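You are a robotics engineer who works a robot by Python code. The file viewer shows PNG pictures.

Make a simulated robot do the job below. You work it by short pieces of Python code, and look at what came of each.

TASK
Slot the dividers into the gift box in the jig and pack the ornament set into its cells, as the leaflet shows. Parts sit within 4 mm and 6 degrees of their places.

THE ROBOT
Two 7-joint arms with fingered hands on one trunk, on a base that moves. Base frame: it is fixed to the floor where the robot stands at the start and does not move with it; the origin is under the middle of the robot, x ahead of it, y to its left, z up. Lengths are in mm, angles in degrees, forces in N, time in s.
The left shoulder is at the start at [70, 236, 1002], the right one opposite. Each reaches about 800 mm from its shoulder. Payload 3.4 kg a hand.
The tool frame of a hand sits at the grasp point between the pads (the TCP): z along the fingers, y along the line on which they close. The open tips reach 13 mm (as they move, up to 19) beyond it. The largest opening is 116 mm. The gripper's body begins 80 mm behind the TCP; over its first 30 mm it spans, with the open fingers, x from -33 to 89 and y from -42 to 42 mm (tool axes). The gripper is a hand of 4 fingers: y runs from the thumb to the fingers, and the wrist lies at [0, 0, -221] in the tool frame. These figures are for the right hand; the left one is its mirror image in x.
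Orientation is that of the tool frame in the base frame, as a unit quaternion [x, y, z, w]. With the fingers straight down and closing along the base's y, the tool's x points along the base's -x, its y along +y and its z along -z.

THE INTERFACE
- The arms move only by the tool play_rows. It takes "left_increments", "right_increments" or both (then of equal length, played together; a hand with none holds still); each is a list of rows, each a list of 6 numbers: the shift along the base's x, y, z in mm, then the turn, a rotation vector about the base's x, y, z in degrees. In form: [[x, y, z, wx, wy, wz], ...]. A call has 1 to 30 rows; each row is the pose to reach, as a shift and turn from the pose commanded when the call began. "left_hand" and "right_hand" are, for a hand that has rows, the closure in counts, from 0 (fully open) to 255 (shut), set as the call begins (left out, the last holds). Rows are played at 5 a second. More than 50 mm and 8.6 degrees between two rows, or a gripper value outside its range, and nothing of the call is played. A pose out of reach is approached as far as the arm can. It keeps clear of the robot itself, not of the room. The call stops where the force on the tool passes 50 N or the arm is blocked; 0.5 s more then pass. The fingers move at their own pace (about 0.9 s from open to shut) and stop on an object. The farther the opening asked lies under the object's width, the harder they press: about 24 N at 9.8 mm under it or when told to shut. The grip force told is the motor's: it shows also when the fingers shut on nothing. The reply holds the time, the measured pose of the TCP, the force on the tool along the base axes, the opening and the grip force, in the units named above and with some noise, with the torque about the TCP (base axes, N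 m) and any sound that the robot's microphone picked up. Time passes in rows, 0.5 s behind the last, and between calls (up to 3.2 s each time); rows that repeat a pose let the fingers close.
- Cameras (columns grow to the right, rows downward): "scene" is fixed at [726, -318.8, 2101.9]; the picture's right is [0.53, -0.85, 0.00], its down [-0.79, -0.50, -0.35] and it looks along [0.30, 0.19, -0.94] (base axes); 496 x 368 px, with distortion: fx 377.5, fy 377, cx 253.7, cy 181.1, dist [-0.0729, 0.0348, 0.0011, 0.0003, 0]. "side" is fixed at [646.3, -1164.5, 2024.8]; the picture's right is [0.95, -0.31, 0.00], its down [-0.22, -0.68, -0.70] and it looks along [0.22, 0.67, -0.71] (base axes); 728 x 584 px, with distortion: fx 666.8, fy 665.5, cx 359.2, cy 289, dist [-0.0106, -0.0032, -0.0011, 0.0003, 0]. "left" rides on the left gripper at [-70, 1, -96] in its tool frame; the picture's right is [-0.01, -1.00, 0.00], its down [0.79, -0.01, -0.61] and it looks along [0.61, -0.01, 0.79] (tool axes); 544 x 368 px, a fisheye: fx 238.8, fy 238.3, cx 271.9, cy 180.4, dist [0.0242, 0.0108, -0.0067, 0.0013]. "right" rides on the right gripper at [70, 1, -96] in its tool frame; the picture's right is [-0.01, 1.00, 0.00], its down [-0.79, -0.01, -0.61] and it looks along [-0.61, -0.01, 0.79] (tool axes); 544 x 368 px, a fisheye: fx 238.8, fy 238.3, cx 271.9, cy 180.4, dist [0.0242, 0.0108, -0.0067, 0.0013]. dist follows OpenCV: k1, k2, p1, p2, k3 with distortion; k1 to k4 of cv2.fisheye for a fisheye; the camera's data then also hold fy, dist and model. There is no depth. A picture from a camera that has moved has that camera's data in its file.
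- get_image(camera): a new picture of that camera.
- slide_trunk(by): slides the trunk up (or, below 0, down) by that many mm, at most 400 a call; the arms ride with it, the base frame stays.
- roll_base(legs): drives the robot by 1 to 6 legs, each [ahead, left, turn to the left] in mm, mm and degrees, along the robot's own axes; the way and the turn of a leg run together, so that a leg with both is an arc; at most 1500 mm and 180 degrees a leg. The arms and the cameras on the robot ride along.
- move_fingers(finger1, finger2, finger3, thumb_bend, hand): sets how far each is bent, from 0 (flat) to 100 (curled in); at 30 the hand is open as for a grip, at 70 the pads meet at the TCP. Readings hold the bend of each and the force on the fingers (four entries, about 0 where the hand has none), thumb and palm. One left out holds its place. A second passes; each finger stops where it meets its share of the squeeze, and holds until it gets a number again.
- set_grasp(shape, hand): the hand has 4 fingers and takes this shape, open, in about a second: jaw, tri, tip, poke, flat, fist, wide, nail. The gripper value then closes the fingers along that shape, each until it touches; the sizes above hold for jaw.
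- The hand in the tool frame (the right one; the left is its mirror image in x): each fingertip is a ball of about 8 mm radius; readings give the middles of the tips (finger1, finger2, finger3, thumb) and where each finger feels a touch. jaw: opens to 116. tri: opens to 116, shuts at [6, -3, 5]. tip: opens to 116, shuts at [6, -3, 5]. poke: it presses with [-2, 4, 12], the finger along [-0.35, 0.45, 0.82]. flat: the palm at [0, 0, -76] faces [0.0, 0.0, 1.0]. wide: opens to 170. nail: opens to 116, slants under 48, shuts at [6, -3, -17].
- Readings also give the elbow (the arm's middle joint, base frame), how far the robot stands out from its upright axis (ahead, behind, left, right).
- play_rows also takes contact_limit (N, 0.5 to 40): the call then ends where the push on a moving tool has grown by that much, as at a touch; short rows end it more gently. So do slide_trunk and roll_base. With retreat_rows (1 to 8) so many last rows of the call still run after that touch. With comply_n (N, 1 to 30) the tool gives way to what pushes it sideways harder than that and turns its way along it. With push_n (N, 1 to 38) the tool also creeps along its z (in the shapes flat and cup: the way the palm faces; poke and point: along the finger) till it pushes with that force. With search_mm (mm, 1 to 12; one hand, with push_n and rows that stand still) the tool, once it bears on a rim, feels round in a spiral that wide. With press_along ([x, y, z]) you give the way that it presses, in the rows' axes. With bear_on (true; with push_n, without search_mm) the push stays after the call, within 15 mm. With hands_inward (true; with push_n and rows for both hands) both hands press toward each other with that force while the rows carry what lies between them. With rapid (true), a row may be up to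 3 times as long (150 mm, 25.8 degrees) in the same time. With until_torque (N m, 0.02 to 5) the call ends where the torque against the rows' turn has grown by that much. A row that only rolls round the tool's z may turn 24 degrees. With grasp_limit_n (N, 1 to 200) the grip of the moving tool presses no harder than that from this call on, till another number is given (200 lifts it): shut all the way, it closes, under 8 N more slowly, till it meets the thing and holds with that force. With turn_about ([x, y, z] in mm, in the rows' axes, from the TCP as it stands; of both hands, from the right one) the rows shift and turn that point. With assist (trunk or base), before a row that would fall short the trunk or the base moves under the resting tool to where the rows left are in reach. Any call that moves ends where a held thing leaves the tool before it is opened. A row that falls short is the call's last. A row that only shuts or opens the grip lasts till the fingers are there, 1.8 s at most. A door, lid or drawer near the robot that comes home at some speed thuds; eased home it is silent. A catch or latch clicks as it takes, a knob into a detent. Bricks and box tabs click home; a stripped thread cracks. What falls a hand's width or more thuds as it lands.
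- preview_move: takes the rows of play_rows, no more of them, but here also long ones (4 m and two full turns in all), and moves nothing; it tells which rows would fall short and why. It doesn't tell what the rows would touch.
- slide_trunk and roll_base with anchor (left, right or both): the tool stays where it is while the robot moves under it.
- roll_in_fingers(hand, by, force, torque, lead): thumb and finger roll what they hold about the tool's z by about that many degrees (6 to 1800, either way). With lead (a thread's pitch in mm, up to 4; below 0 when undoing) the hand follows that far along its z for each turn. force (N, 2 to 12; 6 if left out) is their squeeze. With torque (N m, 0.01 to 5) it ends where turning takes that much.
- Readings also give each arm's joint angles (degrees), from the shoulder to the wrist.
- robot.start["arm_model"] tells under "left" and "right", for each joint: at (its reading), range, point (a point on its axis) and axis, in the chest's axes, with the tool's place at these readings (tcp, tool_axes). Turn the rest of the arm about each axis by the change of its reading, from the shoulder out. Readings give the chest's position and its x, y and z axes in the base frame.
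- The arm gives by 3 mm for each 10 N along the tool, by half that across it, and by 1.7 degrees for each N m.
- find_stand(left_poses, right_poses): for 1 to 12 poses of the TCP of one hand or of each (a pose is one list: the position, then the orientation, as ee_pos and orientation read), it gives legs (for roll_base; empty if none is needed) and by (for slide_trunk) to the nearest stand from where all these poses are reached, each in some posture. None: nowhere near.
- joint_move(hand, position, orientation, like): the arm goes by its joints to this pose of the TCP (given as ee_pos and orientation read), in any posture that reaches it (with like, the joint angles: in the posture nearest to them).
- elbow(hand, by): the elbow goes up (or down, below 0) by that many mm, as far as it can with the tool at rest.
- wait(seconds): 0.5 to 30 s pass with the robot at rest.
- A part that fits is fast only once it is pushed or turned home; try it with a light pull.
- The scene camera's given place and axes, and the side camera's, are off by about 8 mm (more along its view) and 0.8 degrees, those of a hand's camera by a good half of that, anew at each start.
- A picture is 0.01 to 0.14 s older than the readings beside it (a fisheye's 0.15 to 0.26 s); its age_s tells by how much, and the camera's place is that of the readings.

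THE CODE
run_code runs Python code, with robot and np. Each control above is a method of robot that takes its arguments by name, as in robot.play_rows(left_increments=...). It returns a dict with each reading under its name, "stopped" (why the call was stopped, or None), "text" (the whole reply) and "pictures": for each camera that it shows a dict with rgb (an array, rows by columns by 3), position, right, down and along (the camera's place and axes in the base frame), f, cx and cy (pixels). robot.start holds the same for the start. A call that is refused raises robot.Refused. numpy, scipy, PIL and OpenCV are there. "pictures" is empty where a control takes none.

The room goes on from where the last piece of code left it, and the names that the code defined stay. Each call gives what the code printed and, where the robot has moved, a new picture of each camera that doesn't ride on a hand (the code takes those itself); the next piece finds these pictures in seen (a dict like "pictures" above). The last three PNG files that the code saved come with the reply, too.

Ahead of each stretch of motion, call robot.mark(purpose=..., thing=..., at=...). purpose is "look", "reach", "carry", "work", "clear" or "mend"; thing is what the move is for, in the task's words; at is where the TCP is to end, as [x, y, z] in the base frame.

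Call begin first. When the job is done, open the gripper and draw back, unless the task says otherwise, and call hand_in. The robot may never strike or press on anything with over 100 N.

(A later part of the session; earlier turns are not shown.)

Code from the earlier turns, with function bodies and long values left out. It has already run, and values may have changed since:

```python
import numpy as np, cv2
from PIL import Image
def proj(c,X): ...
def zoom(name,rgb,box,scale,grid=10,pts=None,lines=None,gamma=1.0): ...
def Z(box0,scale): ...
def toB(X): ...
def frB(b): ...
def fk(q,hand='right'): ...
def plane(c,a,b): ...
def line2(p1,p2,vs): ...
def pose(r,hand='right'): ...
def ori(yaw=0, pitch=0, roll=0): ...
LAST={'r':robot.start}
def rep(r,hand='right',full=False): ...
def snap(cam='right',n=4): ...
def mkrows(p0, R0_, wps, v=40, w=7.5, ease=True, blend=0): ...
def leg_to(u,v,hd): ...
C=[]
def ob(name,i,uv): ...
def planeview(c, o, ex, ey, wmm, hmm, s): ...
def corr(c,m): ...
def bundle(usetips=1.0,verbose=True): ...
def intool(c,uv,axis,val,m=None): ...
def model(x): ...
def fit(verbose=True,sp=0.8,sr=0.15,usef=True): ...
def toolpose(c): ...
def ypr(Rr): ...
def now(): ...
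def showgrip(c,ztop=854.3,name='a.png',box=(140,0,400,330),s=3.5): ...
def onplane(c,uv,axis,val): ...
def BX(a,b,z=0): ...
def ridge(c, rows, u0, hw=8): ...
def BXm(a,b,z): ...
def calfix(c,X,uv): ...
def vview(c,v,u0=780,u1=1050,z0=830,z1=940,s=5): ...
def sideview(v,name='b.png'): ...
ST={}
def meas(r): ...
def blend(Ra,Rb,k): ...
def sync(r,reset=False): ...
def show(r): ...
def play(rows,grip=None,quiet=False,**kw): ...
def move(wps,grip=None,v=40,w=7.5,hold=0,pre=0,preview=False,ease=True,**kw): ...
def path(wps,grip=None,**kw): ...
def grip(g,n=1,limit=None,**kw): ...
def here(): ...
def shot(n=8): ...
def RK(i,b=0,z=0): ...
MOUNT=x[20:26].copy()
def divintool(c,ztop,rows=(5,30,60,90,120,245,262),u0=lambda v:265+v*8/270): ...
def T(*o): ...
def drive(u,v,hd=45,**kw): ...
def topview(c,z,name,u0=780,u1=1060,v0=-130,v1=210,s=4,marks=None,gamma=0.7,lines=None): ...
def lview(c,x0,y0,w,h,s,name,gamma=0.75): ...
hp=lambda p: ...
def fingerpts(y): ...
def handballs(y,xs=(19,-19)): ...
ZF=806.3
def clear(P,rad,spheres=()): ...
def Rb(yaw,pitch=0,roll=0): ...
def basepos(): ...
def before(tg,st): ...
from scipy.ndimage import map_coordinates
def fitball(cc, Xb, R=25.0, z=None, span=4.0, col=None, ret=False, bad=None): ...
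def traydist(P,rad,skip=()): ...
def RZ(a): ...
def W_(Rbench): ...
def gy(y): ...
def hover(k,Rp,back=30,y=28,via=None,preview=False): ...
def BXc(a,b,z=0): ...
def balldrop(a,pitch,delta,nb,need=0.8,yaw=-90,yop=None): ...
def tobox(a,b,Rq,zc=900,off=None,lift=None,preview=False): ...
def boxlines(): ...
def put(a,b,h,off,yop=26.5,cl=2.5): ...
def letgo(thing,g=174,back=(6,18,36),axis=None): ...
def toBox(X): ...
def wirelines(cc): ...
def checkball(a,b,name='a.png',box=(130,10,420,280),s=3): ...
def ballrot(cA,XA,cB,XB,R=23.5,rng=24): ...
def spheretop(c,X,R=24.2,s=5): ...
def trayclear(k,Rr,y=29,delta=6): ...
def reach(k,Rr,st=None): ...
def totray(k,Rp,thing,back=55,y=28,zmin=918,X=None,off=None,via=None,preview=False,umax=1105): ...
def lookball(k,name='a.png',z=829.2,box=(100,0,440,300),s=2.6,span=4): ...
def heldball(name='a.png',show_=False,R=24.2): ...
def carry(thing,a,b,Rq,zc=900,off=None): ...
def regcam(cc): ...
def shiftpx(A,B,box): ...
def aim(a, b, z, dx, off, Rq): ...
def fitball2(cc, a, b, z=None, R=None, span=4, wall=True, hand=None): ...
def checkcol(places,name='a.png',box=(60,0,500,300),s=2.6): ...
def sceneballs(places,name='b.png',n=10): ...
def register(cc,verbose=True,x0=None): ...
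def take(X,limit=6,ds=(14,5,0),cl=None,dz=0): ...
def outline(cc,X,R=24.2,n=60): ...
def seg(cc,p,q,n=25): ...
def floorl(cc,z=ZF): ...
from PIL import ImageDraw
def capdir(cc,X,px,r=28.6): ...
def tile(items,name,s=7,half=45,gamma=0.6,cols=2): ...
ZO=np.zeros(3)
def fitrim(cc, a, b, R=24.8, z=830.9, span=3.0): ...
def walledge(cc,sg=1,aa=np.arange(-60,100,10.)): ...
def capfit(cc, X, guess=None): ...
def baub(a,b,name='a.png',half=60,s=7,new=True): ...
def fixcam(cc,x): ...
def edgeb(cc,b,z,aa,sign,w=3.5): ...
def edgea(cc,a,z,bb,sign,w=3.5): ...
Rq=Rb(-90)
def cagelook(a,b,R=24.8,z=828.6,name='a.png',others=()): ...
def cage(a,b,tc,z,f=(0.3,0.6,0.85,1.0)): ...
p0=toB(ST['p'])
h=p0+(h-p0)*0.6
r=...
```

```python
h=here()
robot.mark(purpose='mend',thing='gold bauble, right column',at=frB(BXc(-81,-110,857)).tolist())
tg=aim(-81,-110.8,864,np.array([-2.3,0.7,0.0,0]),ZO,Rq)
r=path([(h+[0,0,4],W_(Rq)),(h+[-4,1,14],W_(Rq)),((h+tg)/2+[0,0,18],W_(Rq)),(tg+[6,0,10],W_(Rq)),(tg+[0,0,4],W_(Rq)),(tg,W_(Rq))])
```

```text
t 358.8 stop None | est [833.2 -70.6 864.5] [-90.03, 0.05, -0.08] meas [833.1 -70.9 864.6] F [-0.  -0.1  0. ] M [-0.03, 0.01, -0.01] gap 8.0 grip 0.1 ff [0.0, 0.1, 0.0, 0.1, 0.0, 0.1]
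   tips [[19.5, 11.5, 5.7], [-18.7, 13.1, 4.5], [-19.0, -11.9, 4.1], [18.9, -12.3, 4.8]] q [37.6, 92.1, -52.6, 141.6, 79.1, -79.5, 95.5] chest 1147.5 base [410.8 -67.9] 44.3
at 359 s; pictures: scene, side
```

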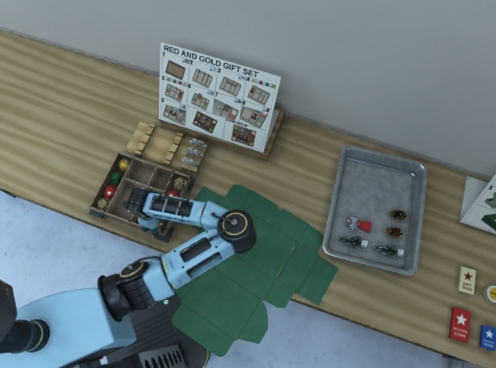

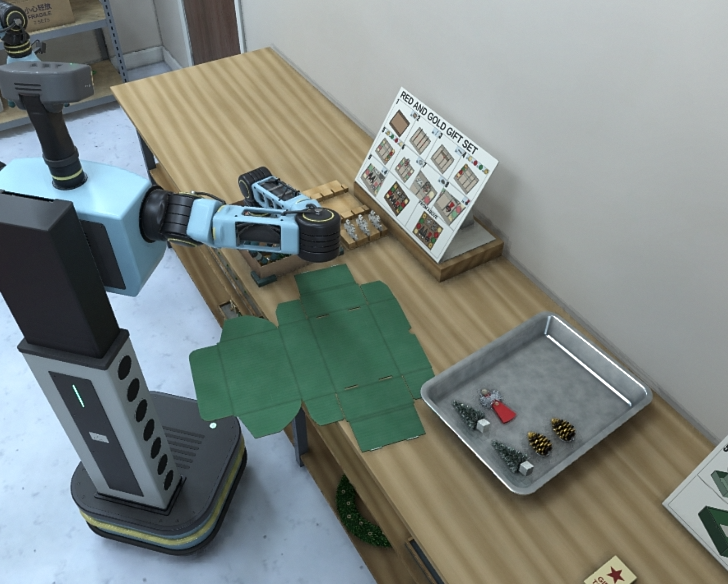

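```python
c2,dx,tc=cagelook(-81,-111.6,z=829.3)
```

```text
shot 95
   register: da,db,dyaw,dz [-1.56, 1.5, -0.14, 1.43] {'a-108': (19, -0.0), 'a29': (13, -0.0), 'a108': (5, 2.4), 'b-81': (24, -0.0)}
tcp in box [ -81.5 -112.8  863. ] div [-0.2 -0.2 -0.1 -0.1  0.1] cross [0.1 0.1 0.1]
at 359 s; pictures: a.png
```

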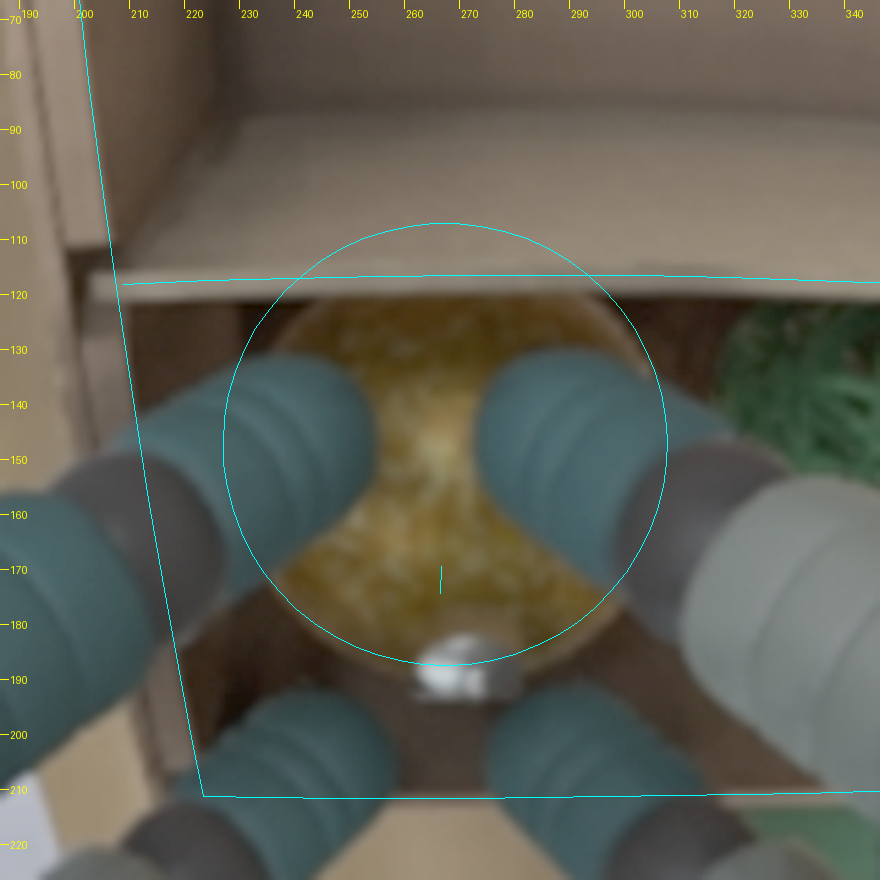

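```python
ims=[]
for k in range(4):
    p=robot.get_image(camera='right')['pictures']['right']; ims.append(p['rgb'])
    if k<3: robot.wait(seconds=0.8)
M=Image.new('RGB',(1200,600))
for j,im in enumerate(ims): M.paste(Image.fromarray(im).crop((220,155,320,205)).resize((600,300),Image.BICUBIC),((j%2)*600,(j//2)*300))
M.save('a.png')
```

```text
at 361 s; pictures: scene, side, a.png
```

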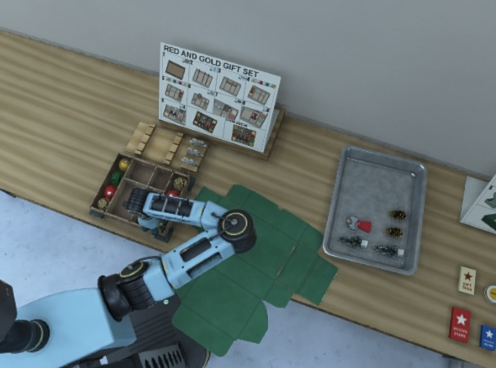

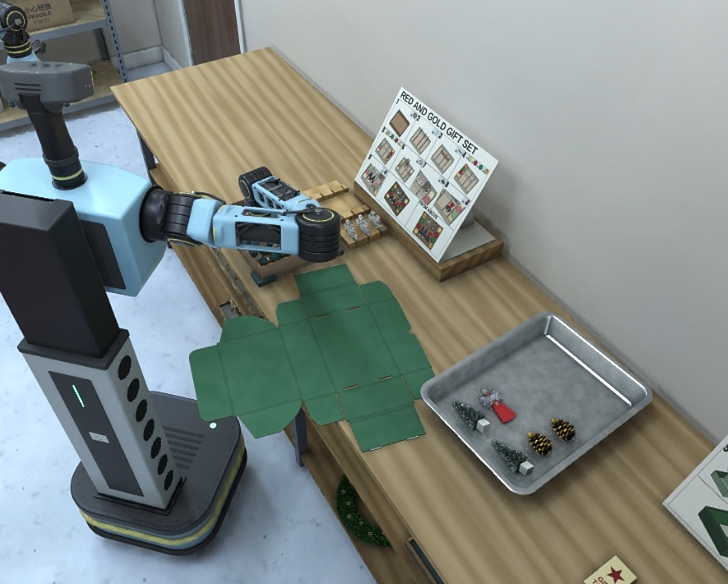

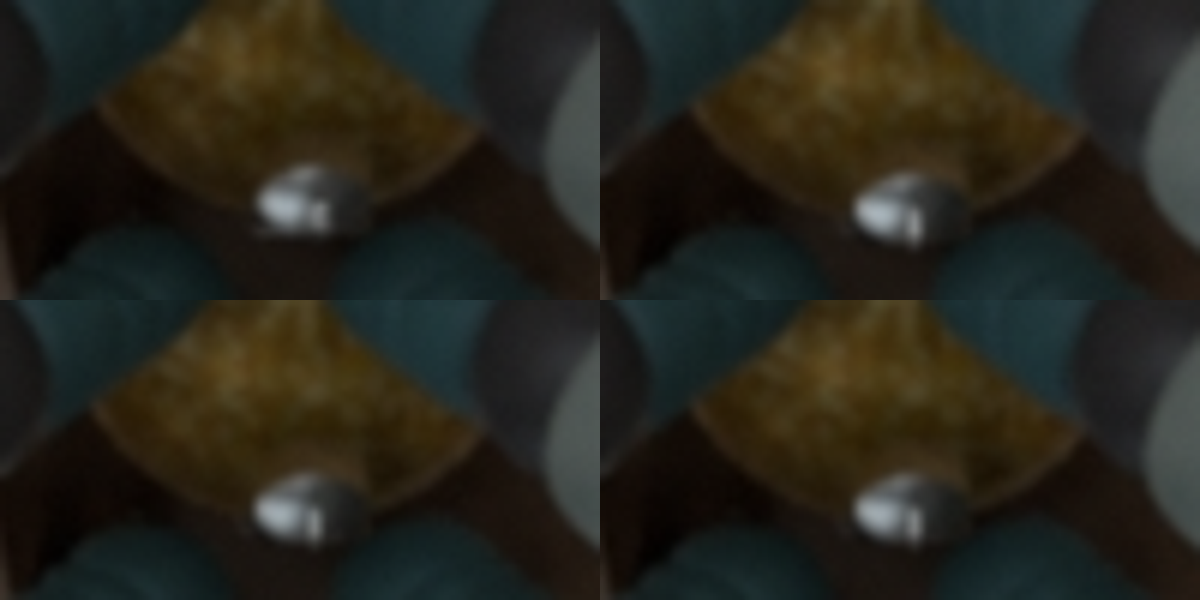

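```python
def prof_b(cc,b0,z,aa,w=7):
    g=cc['rgb'].astype(float).mean(2); ds=np.arange(-w,w+.01,0.2); P=0
    for a in aa:
        uv=proj(cc,frB([BXc(a,b0+d,z) for d in ds])); P=P+map_coordinates(g,[uv[:,1],uv[:,0]],order=1)
    return ds+b0,P/len(aa)
W=1200; M=Image.new('RGB',(W,900),'white'); D=ImageDraw.Draw(M)
def plot(x,y,x0,y0,w,h,col):
    yy=(y-y.min())/(np.ptp(y)+1e-9); D.line([(x0+(xi-x[0])/(x[-1]-x[0])*w,y0+h-v*h) for xi,v in zip(x,yy)],fill=col,width=2)
    for t in np.arange(np.ceil(x[0]),x[-1],2): X_=x0+(t-x[0])/(x[-1]-x[0])*w; D.line([(X_,y0+h),(X_,y0+h+4)],fill='black'); D.text((X_-10,y0+h+5),'%d'%t,fill='black')
for i,col,aw in ((72,'red',np.arange(-25,60,4.)),(76,'green',np.arange(35,80,3.)),(74,'blue',np.arange(50,85,3.))):
    cc=regcam(corr(C[i],MOUNT))[0]; print(i,toBox(toB(cc['position'])))
    plot(*prof_b(cc,-141,ZF,aw),20,20,550,180,col); plot(*prof_b(cc,-141,856,aw+20),620,20,550,180,col)
    plot(*prof_b(cc,-79.8,ZF,np.arange(-60,15,4.)),20,260,550,180,col); plot(*prof_b(cc,-81.2,853.5,np.arange(-60,15,4.)),620,260,550,180,col)
D.text((30,5),'-v wall foot',fill='black'); D.text((630,5),'-v wall top',fill='black'); D.text((30,245),'divider foot',fill='black'); D.text((630,245),'divider top',fill='black')
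M.crop((0,0,W,480)).save('a.png')
```

```text
register: da,db,dyaw,dz [0.81, 1.73, -0.12, 1.36] {'a-108': (26, -0.0), 'a29': (14, -0.2), 'a108': (26, 0.0), 'b-81': (49, -0.0), 'b-14': (6, -0.1)}
72 [-62.7 -37.2 992.1]
   register: da,db,dyaw,dz [-0.77, 1.06, 0.02, 2.02] {'a-108': (30, 0.0), 'a29': (14, -0.2), 'a108': (34, 0.0), 'b-81': (39, -0.0), 'b-14': (6, -0.1)}
76 [-22.  -38.2 993. ]
   register: da,db,dyaw,dz [-0.05, 2.1, -0.04, -0.24] {'a-108': (28, -0.0), 'a29': (13, -0.1), 'a108': (31, 0.0), 'b-81': (43, 0.0)}
74 [-24.2 -40.4 973.5]
at 361 s; pictures: a.png
```

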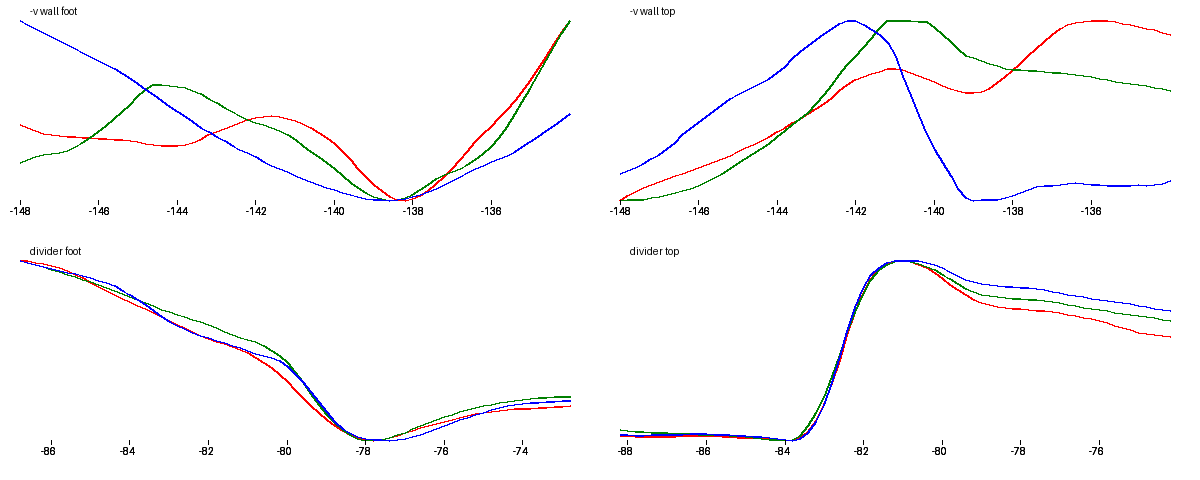

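```python
h=here(); p0=toB(ST['p']); h=p0+(h-p0)*0.6; print(h)
r=path([(h+np.array(d),W_(Rq)) for d in ([0.5,0,-3],[0.8,0.5,-5.5],[0.6,1.6,-7.0],[0.4,2.7,-7.4],[0.2,3.5,-7.5],[0.2,3.9,-7.5])]); print(r.get('right_touch'))
```

```text
[833.3 -70.4 864.4]
t 363.0 stop None | est [833.5 -66.5 856.7] [-90.02, 0.01, -0.12] meas [833.6 -66.4 856.4] F [-0.7 -2.4  1.7] M [-0.04, 0.04, -0.03] gap 8.8 grip 0.0 ff [0.6, 0.8, 1.1, 0.0, 0.7, 0.1]
   tips [[19.5, 11.5, 5.7], [-18.7, 13.1, 4.5], [-19.3, -12.4, 4.0], [18.9, -12.3, 4.8]] q [36.9, 90.0, -53.1, 140.5, 77.2, -79.8, 96.1] chest 1146.1 base [410.8 -67.9] 44.3
[[26.0, 12.8, 4.0], [-14.2, 14.3, 14.1], [-14.0, -14.3, 14.2], [18.7, -12.6, 10.2]]
at 363 s; pictures: scene, side
```

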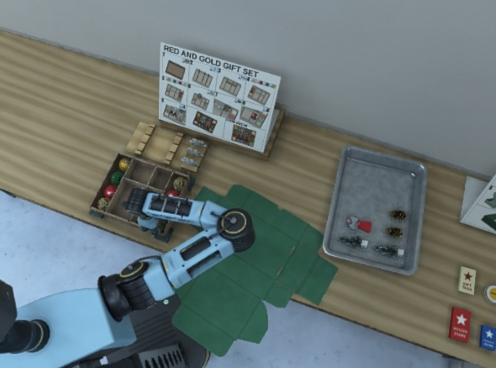

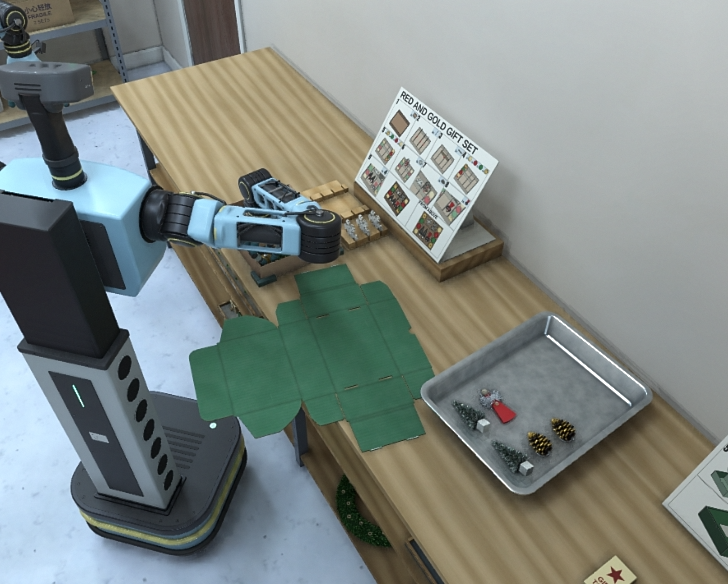

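```python
c2,dx,tc=cagelook(-81.3,-108.8,z=829.3)
```

```text
shot 96
   register: da,db,dyaw,dz [-2.05, 2.16, -0.16, 2.5] {'a-108': (20, 0.0), 'a29': (13, -0.0), 'a108': (2, 1.9), 'b-81': (21, 0.0)}
tcp in box [ -80.7 -109.4  854.2] div [ nan  nan -0.2  nan  0.1] cross [ 0.1 -0.1 -0.2]
at 363 s; pictures: a.png
```

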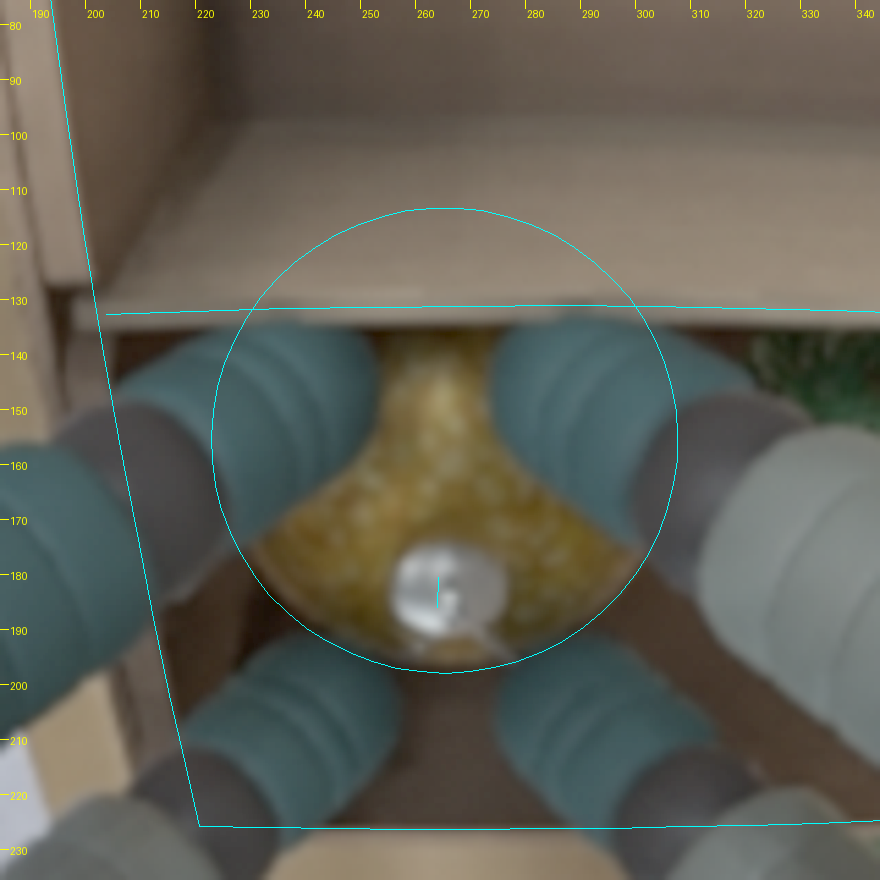

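```python
h=here(); h1=h+[-0.3,-1.2,0.1]
r=path([(h+[-0.1,-0.6,0],W_(Rq)),(h1,W_(Rq)),(h1,W_(Rq)),(h1+[0,0.2,1.5],W_(Rq)),(h1+[0,0.4,5],W_(Rq)),(h1+[1,0.4,16],W_(Rq))]); print(r.get('right_touch'))
h=here()
robot.mark(purpose='clear',thing='gold bauble, right column',at=frB(h+[30,-10,36]).tolist())
r=path([(h+[8,-3,18],W_(Rq)),(h+[21,-7,30],W_(Rq)),(h+[30,-10,36],W_(Rq))])
```

```text
t 365.1 stop None | est [834.1 -67.  872.8] [-90.01, 0.04, -0.02] meas [834.  -66.9 872.9] F [ 0.4 -0.7 -0.3] M [0.01, -0.03, 0.05] gap 7.6 grip 0.0 ff [0.0, 0.1, 0.0, 0.0, 0.0, 0.0]
   tips [[19.5, 11.5, 5.7], [-19.3, 12.3, 5.5], [-19.4, -12.9, 5.5], [18.9, -12.3, 4.8]] q [38.5, 91.2, -51.2, 141.3, 80.5, -81.4, 95.6] chest 1146.1 base [410.8 -67.8] 44.3
None
t 366.3 stop None | est [865.2 -76.9 908.4] [-90.03, 0.0, -0.05] meas [865.7 -76.9 908.2] F [-0.1  0.1 -0.5] M [-0.01, -0.01, -0.01] gap 7.3 grip 0.0 ff [0.0, 0.0, 0.0, 0.1, 0.0, 0.1]
   tips [[19.5, 11.5, 5.7], [-19.3, 12.3, 5.5], [-19.4, -12.9, 5.5], [18.9, -12.3, 4.8]] q [42.2, 95.6, -47.2, 137.3, 89.2, -83.6, 87.8] chest 1146.1 base [410.8 -67.9] 44.3
at 366 s; pictures: scene, side
```

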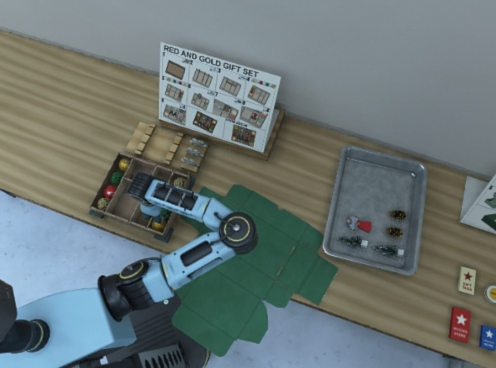

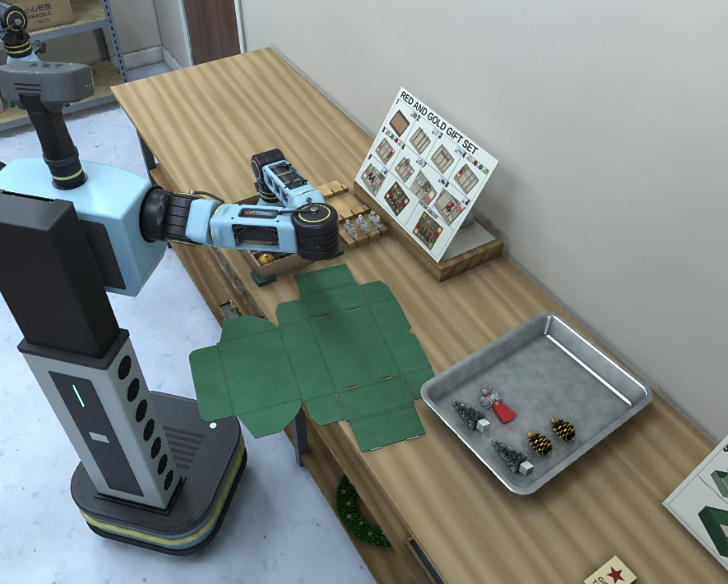

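```python
for k in range(2):
    c=shot(6); cc=corr(c,MOUNT); c2,dx=regcam(cc); L=[]
    for a,b in ((-81.3,-109),(26.5,-111.5)):
        X,e=fitrim(c2,a,b,z=828.5); px=capfit(c2,X); capdir(c2,X,px,28.3); L+=[px+np.array([[-2,0],[2,0]]),px+np.array([[0,-2],[0,2]])]
    if k==0: r=robot.wait(seconds=2)
zoom('b.png',c['rgb'],(170,30,470,170),4.2,grid=0,gamma=0.7,lines=L+wirelines(c2)+[outline(c2,BXc(a,-111.5,828.3),24.5) for a in (-81,-27,27,81)])
```

```text
shot 97
   register: da,db,dyaw,dz [-1.95, 0.89, -0.18, 2.37] {'a-108': (32, -0.0), 'a29': (13, -0.2), 'a108': (32, 0.0), 'b-81': (36, -0.0), 'b-14': (1, -0.4)}
   rim: in box [ -80.7 -107.3] R 24.9 inliers 62 of 62
   cap tilt toward u 1.3, toward v 1.7
   rim: in box [  26.4 -110.6] R 25.0 inliers 79 of 89
   cap tilt toward u -0.8, toward v 2.0
shot 98
   register: da,db,dyaw,dz [-2.22, 1.61, -0.15, 2.7] {'a-108': (32, 0.0), 'a29': (13, -0.3), 'a108': (32, 0.0), 'b-81': (37, 0.0)}
   rim: in box [ -80.7 -107.4] R 24.9 inliers 60 of 63
   cap tilt toward u 1.5, toward v 1.8
   rim: in box [  26.4 -110.6] R 25.1 inliers 79 of 89
   cap tilt toward u -0.2, toward v 2.3
at 368 s; pictures: scene, side, b.png
```

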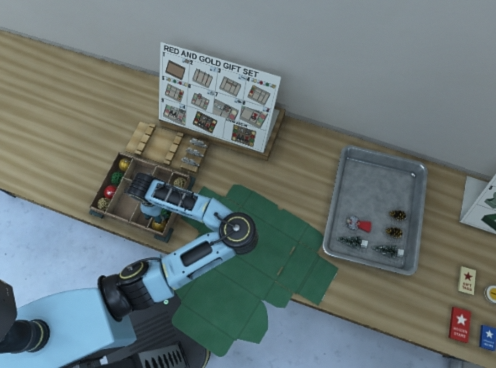

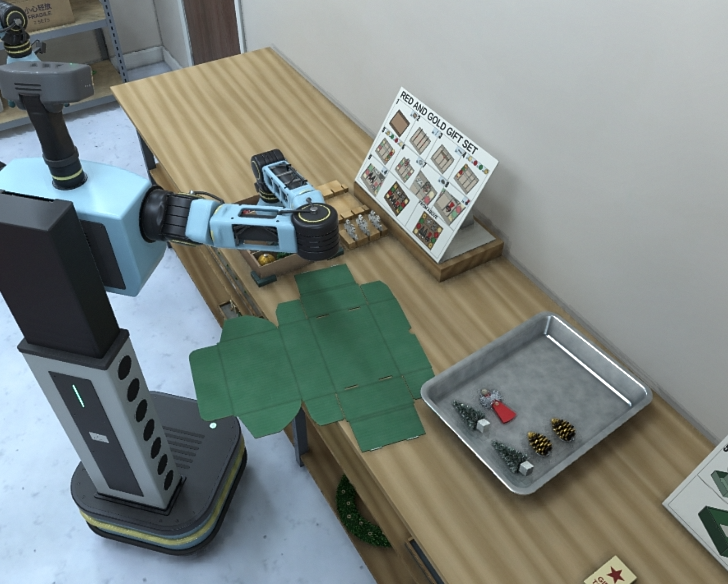

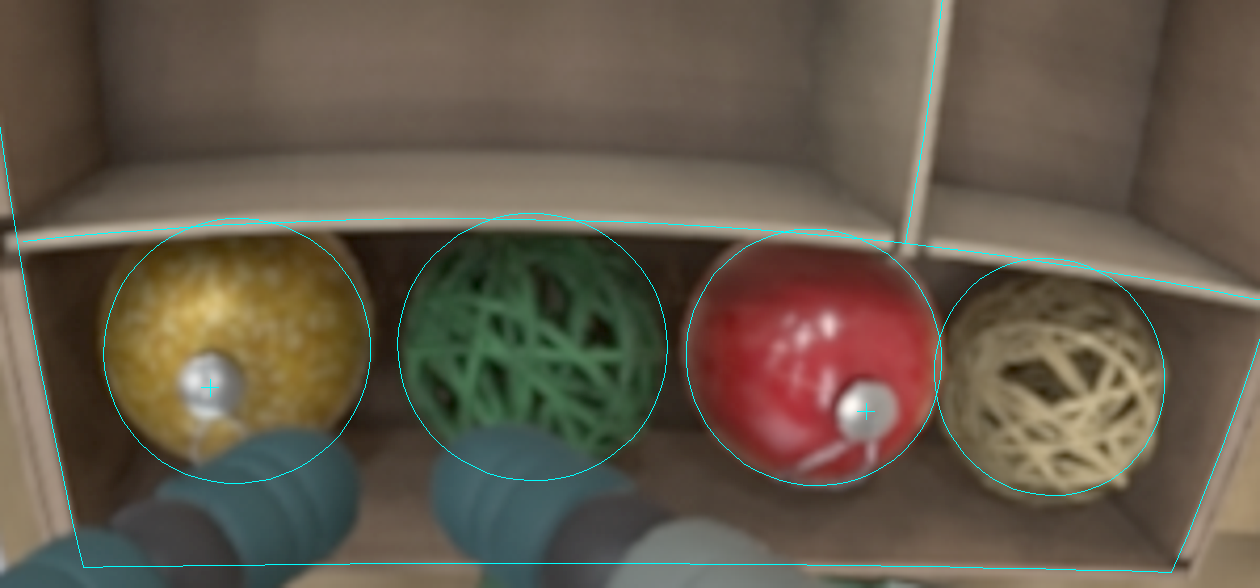

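```python
robot.mark(purpose='mend',thing='gold bauble, right column',at=frB(BXc(-103,-113,836)).tolist())
tg=aim(-98,-110.2,872,np.array([-2.0,1.5,0,0]),ZO,Rq)
move([(tg+[8,0,22],W_(Rq)),(tg,W_(Rq))],preview=True)
r=move([(tg+[8,0,22],W_(Rq)),(tg,W_(Rq))],grip=gy(45),v=20)
```

```text
3 every row is in reach
right fingertips at the last pose, as now bent (base frame): [[817.0, 143.0, 868.0], [826.0, 106.0, 868.0], [802.0, 100.0, 868.0], [794.0, 137.0, 868.0]]
t 369.5 stop None | est [825.3 -68.7 894.5] [-89.99, 0.06, -0.04] meas [825.3 -68.7 894.5] F [-0.1 -0.5  0.1] M [0.02, -0.01, 0.0] gap 75.2 grip 0.0 ff [0.1, 0.0, 0.0, 0.0, 0.0, 0.0]
   tips [[19.0, 43.6, 4.9], [-18.6, 45.1, 5.4], [-18.6, -45.3, 4.9], [19.0, -44.1, 4.4]] q [40.2, 92.8, -48.4, 144.1, 84.5, -83.5, 96.9] chest 1146.1 base [410.8 -67.9] 44.3
   >> right hand out of reach, approached as far as the arm can: row 4 (row 4: joint 4 at its end (1 is at the shoulder); short by 11.0 mm and 0.0 degrees)
at 370 s; pictures: scene, side
```

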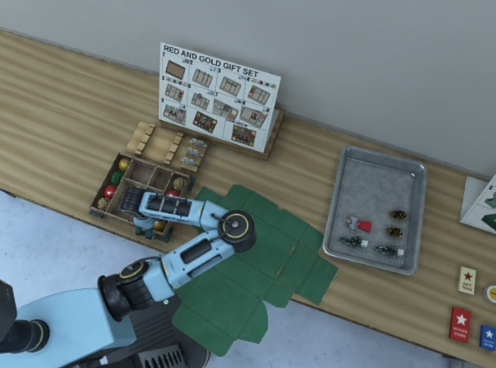

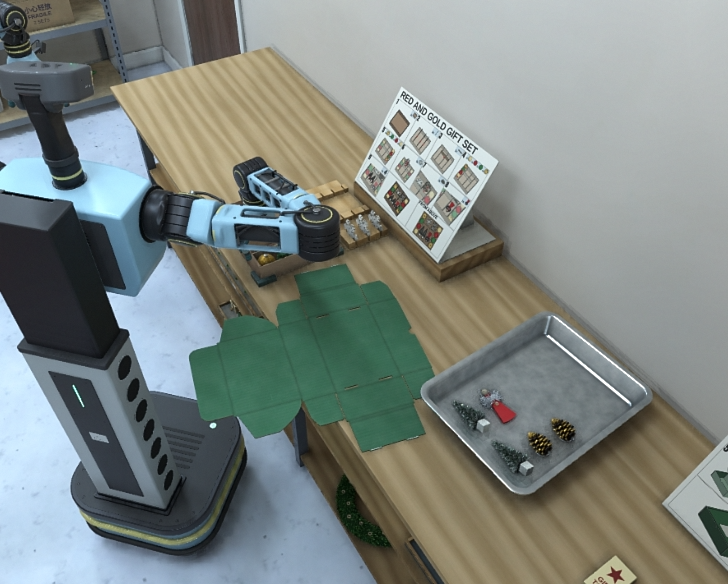

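```python
c=shot(6); cc=corr(c,MOUNT); c2,dx=regcam(cc); tc=toBox(toB(c['p'])-[dx[0],dx[1],dx[3]]); print(tc)
X,e=fitrim(c2,-80.7,-107.5,z=828.5)
T_=np.array(LAST['r']['right_fingertips']); print(T_)
zoom('b.png',c['rgb'],(100,30,480,300),3.2,grid=0,gamma=0.7,lines=wirelines(c2)+[outline(c2,BXc(tc[0]+y,tc[1]+x,829),7.5) for x in (19,-19) for y in (45,-45)])
```

```text
shot 99
   register: da,db,dyaw,dz [-2.23, 2.03, -0.06, 2.0] {'a-108': (33, -0.0), 'a29': (15, -0.1), 'a108': (2, 1.0), 'b-81': (33, -0.0), 'b-14': (4, 0.2)}
[ -89.1 -111.2  892.5]
   rim: in box [ -80.7 -107.2] R 24.8 inliers 70 of 71
[[ 19.   43.6   4.9]
 [-18.6  45.1   5.4]
 [-18.6 -45.3   4.9]
 [ 19.  -44.1   4.4]]
at 370 s; pictures: b.png
```

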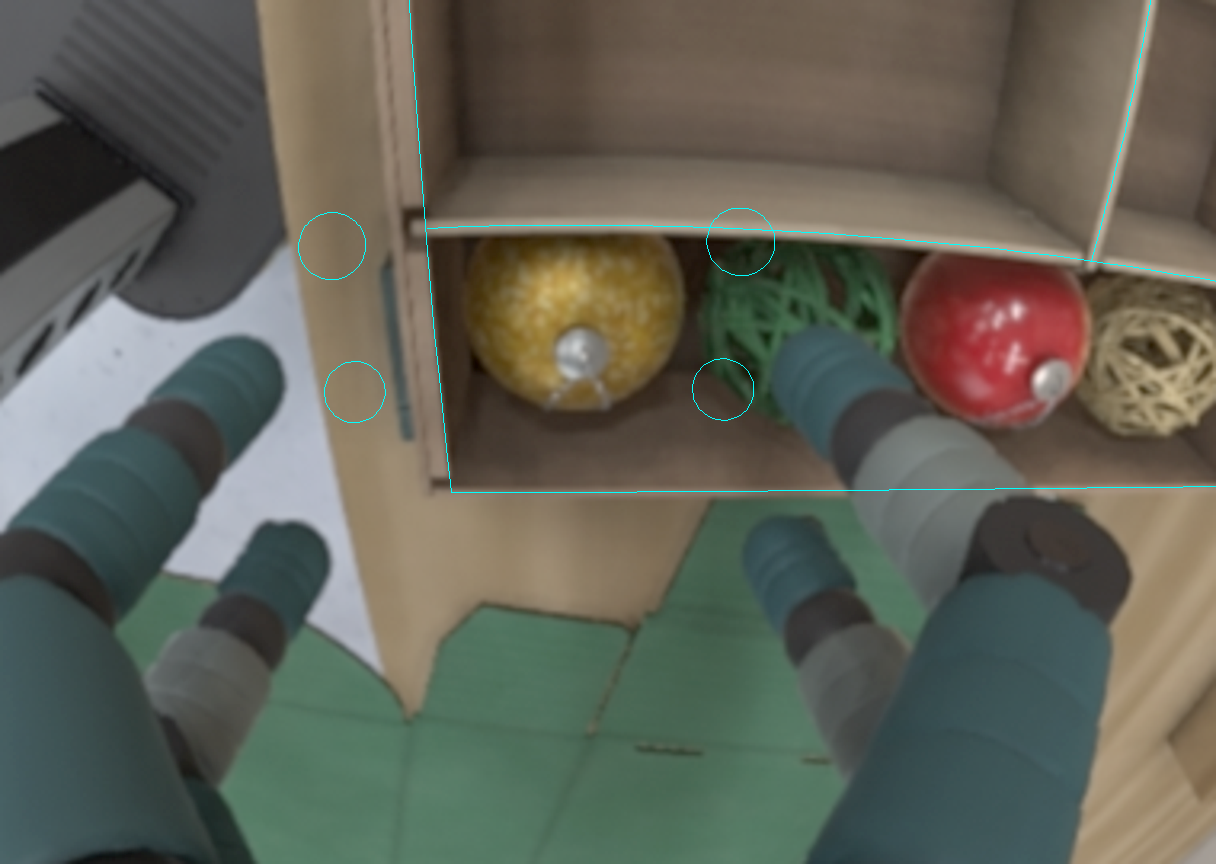

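```python
Rl=Rb(-90,-4.5); sync(LAST['r'],True)
tg=aim(-96.8,-110.3,838.0,np.array([dx[0],dx[1],0,0]),ZO,Rl); print(tg,here())
wp=[(tg+[3,0,46],W_(Rb(-90,-3))),(tg+[0,0,34],W_(Rl))]
rows=[[float(x) for x in list(frB(b)-ST['cp'])+list(np.degrees((Rw*ST['cR'].inv()).as_rotvec()))] for b,Rw in wp+[(tg,W_(Rl)),(tg+[-8,-4,1],W_(Rl))]]
print(robot.preview_move(right_increments=rows)['text'])
r=path(wp)
```

```text
[817.6 -67.8 838. ] [825.3 -68.7 894.5]
every row is in reach
right fingertips at the last pose, as now bent (base frame): [[841.0, 147.0, 829.0], [851.0, 110.0, 829.0], [764.0, 89.0, 836.0], [755.0, 126.0, 837.0]]
t 370.4 stop None | est [816.4 -68.1 871.1] [-90.0, -4.7, -0.06] meas [816.1 -68.2 870.8] F [ 0.4 -0.3  0.4] M [-0.02, -0.03, 0.02] gap 75.2 grip 0.1 ff [0.0, 0.0, 0.0, 0.1, 0.0, 0.0]
   tips [[19.0, 43.6, 4.9], [-18.6, 45.1, 5.4], [-18.6, -45.3, 4.9], [19.0, -44.1, 4.4]] q [37.3, 91.5, -51.0, 141.3, 84.7, -80.2, 94.7] chest 1146.1 base [410.8 -67.9] 44.3
at 370 s; pictures: scene, side
```

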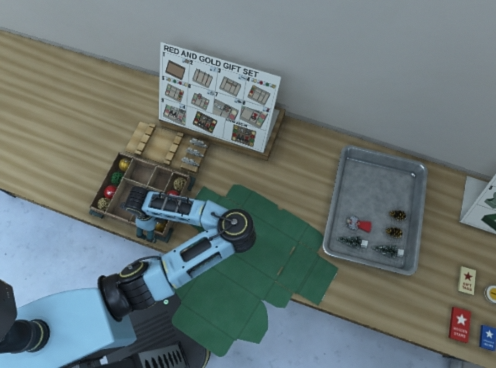

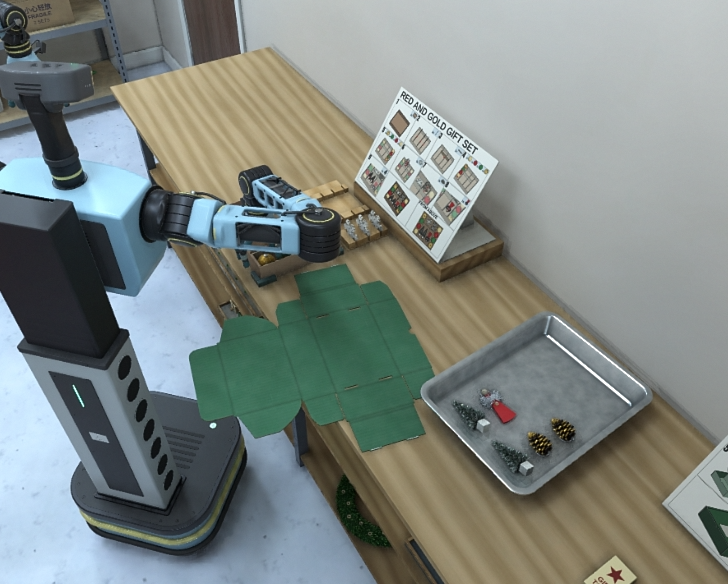

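```python
c=shot(6); cc=corr(c,MOUNT); c2,dx=regcam(cc); tc=toBox(toB(c['p'])-[dx[0],dx[1],dx[3]]); print(tc)
T_=np.array(LAST['r']['right_fingertips']); TB=toBox(toB(c['p']+c['R'].apply(T_))-[dx[0],dx[1],dx[3]]); print(TB)
zoom('b.png',c['rgb'],(100,30,480,300),3.2,grid=0,gamma=0.7,lines=wirelines(c2)+[outline(c2,BXc(p[0],p[1],829),7.5) for p in TB]+[outline(c2,BXc(*p),7.5) for p in TB])
```

```text
shot 100
   register: da,db,dyaw,dz [-2.75, 1.87, -0.06, 1.49] {'a-108': (33, -0.0), 'a29': (10, 0.1), 'b-81': (24, -0.0)}
[ -97.4 -110.5  869.6]
[[ -54.4  -91.5  861.1]
 [ -52.9 -129.1  860.5]
 [-143.  -129.1  868.4]
 [-141.8  -91.5  868.8]]
at 370 s; pictures: b.png
```

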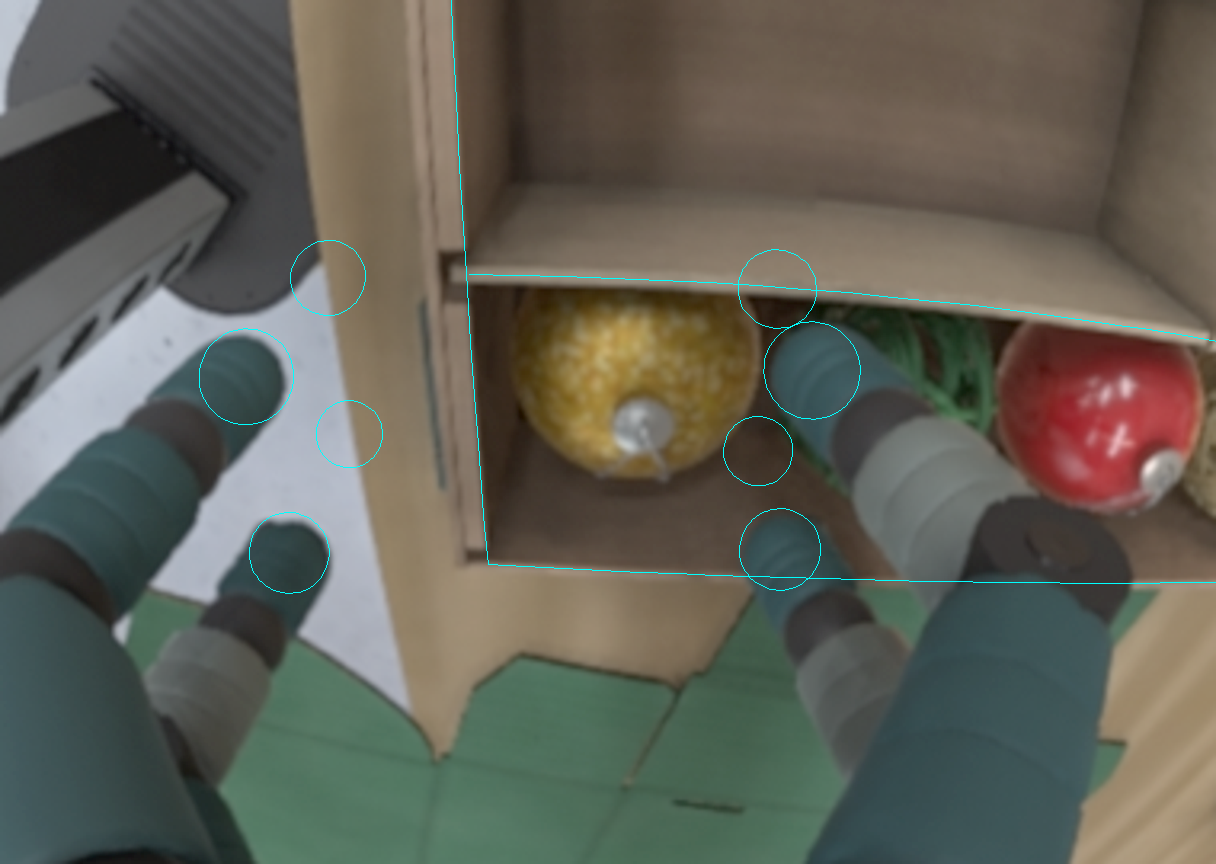

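```python
h=here(); p0=toB(ST['p']); h=p0+(h-p0)*0.6; t1=h+[-0.7,0.2,0]; t1[2]=838.3
r=path([(t1+np.array(d),W_(Rl)) for d in ([0,0,24],[0,0,13],[-0.5,0,5],[-1.5,0,0.5],[-3.5,0,0],[-5,0,0],[-6.5,0,0])],contact_limit=4.5); print(r.get('right_touch'))
```

```text
t 372.6 stop None | est [811.5 -66.7 837.7] [-90.09, -4.66, -0.05] meas [812.4 -66.2 837.5] F [ 1.5 -0.5 -0.2] M [0.01, 0.02, -0.04] gap 75.7 grip 0.1 ff [0.6, 0.1, 0.0, 0.1, 0.0, 0.1]
   tips [[18.8, 45.3, 4.9], [-18.6, 45.1, 5.4], [-18.6, -45.3, 4.9], [19.0, -44.1, 4.4]] q [33.6, 88.5, -54.2, 139.8, 77.8, -77.3, 96.1] chest 1146.1 base [410.8 -67.9] 44.3
[[26.8, 50.4, -15.8], None, None, None]
at 373 s; pictures: scene, side
```

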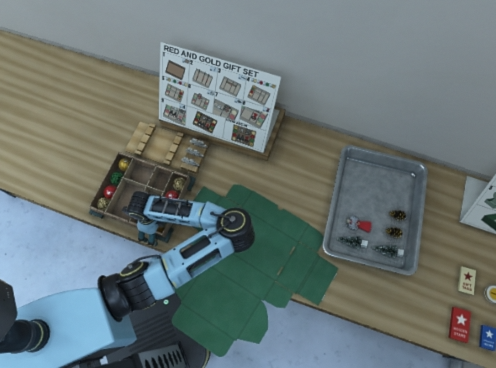

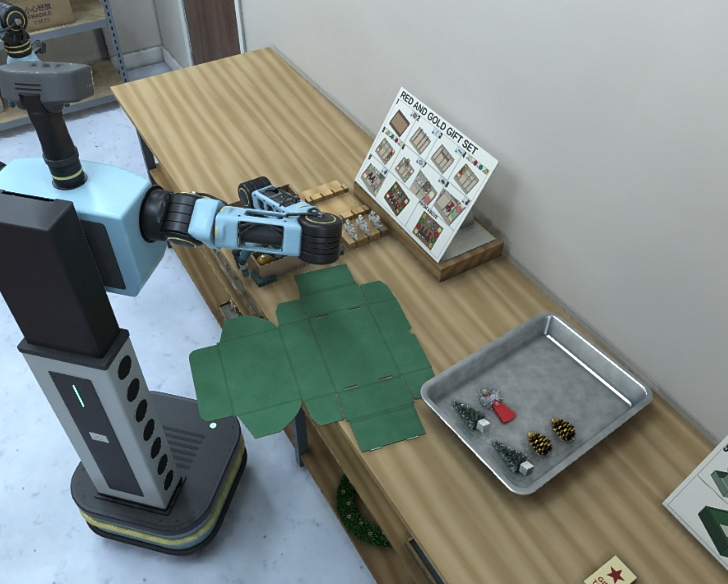

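```python
c2,dx=baub(-83,-109.5,half=70,s=6)
```

```text
shot 101
   register: da,db,dyaw,dz [-2.71, 3.72, -0.37, 3.41] {'a-108': (32, 0.0), 'a29': (2, -0.0), 'b-81': (14, -0.0)}
tcp in box [-102.4 -110.9  834.3] wall -0.4
   rim: in box [ -83.7 -107.5] R 24.1 inliers 51 of 53
   cap tilt toward u -5.0, toward v 0.7
at 373 s; pictures: a.png
```

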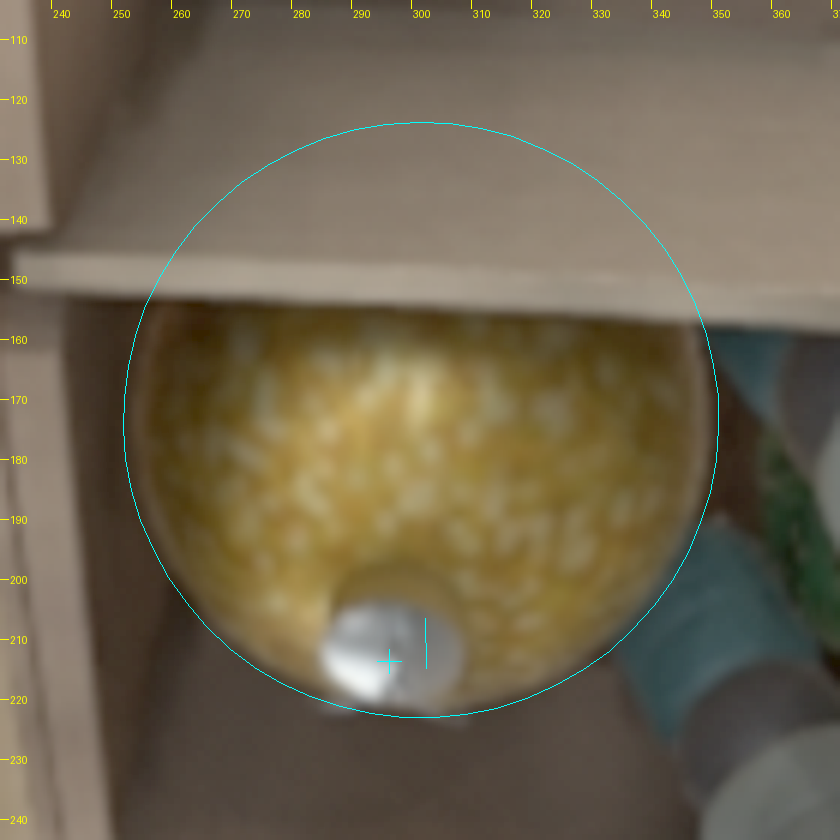

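```python
h=here(); print(h)
r=path([(h+np.array(d),W_(Rl)) for d in ([-1.2,-0.4,0],[-2.4,-0.7,0],[-3.4,-0.8,0])],contact_limit=5); print(r.get('right_touch'))
```

```text
[810.4 -67.3 838. ]
t 374.1 stop None | est [808.1 -67.5 838.5] [-89.99, -4.56, -0.02] meas [808.3 -67.2 838.6] F [ 4.3 -0.3  0.2] M [-0.03, -0.01, 0.0] gap 76.5 grip 0.1 ff [2.1, 1.6, 0.0, 0.0, 0.0, 0.0]
   tips [[18.4, 47.9, 5.5], [-19.3, 46.3, 4.9], [-18.6, -45.3, 4.9], [19.0, -44.1, 4.4]] q [33.4, 88.9, -54.4, 140.8, 77.4, -77.1, 96.9] chest 1147.9 base [410.8 -67.8] 44.3
[[14.5, 42.1, 4.2], [-14.2, 42.2, 4.9], None, None]
at 374 s; pictures: scene, side
```

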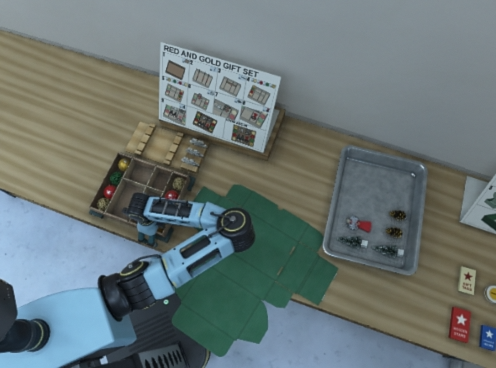

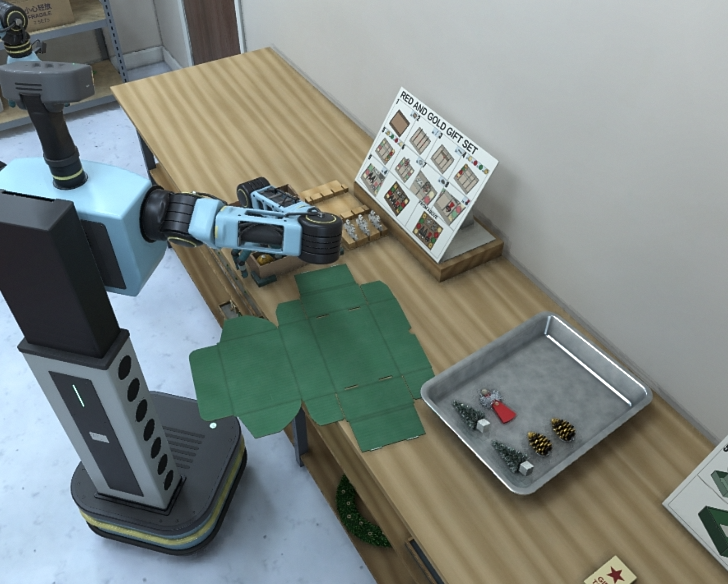

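```python
def baub2(a,b,z=828.0,**kw):
    c=shot(6); c2,dx=regcam(corr(c,MOUNT)); tc=toBox(toB(c['p'])-[dx[0],dx[1],dx[3]]); print('tcp in box',tc)
    X,e=fitrim(c2,a,b,z=z); px=capfit(c2,X); n=capdir(c2,X,px,28.3)
    tile([(c2,X,[outline(c2,X,24.8),proj(c2,frB([X+[0,0,24],X+[0,0,28.3]])),px+np.array([[-2,0],[2,0]]),px+np.array([[0,-2],[0,2]])]+wirelines(c2))],'a.png',s=6,half=70,cols=1); return c2,dx,tc
c2,dx,tc=baub2(-83.3,-110)
```

```text
shot 102
   register: da,db,dyaw,dz [-4.44, 3.83, -0.01, 3.93] {'a-108': (32, 0.0), 'a29': (1, -0.1), 'b-81': (12, 0.0)}
tcp in box [-104.1 -111.8  834.6]
   rim: in box [ -83.4 -109.9] R 24.9 inliers 49 of 50
   cap tilt toward u -5.8, toward v -2.7
at 375 s; pictures: a.png
```

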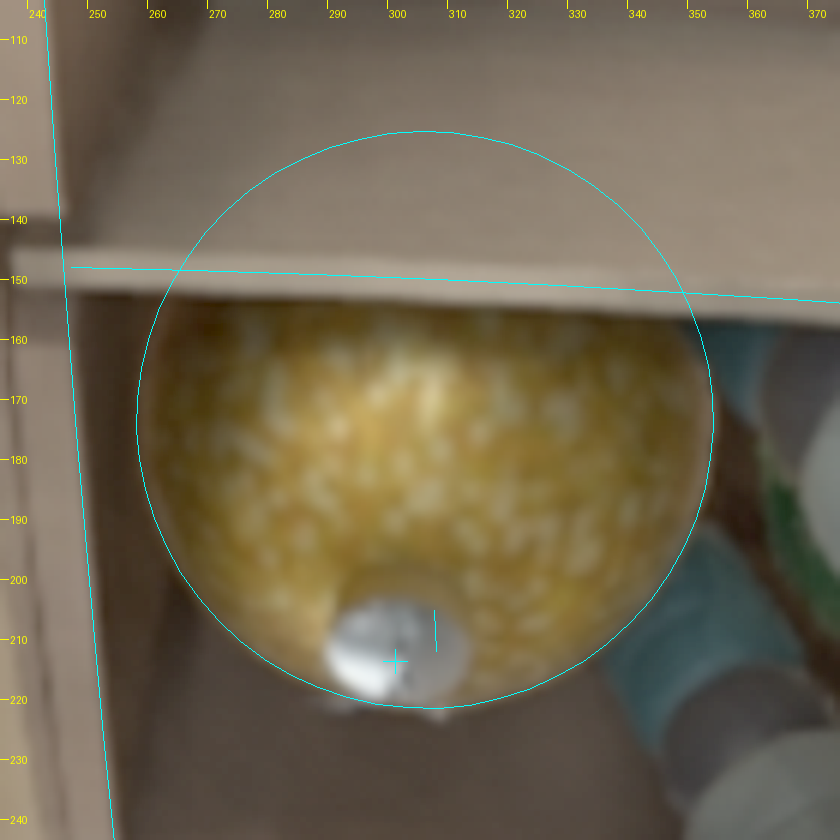

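```python
h=here(); print(h)
r=path([(h+np.array([-0.5,-3.2,0.9])*np.array([min(1,2*f),f,min(1,2.5*f)]),W_(Rb(-90,-4.5,-2.5*f))) for f in (0.1,0.3,0.55,0.8,1.0)]); print(r.get('right_touch'))
```

```text
[807.2 -67.8 838.2]
t 377.0 stop None | est [808.6 -69.9 838.2] [-90.02, -4.3, -2.2] meas [808.9 -69.6 837.7] F [8.5 1.8 0. ] M [0.0, -0.07, 0.0] gap 76.1 grip 0.0 ff [6.3, 2.2, 0.0, 0.0, 0.0, 0.1]
   tips [[19.2, 46.8, 4.6], [-18.7, 45.4, 5.0], [-18.6, -45.3, 4.9], [19.0, -44.1, 4.4]] q [33.6, 87.4, -54.2, 140.6, 76.9, -80.1, 97.9] chest 1147.3 base [410.8 -67.8] 44.3
[[14.7, 42.6, 5.4], [-14.1, 40.2, 5.9], None, None]
at 377 s; pictures: scene, side
```

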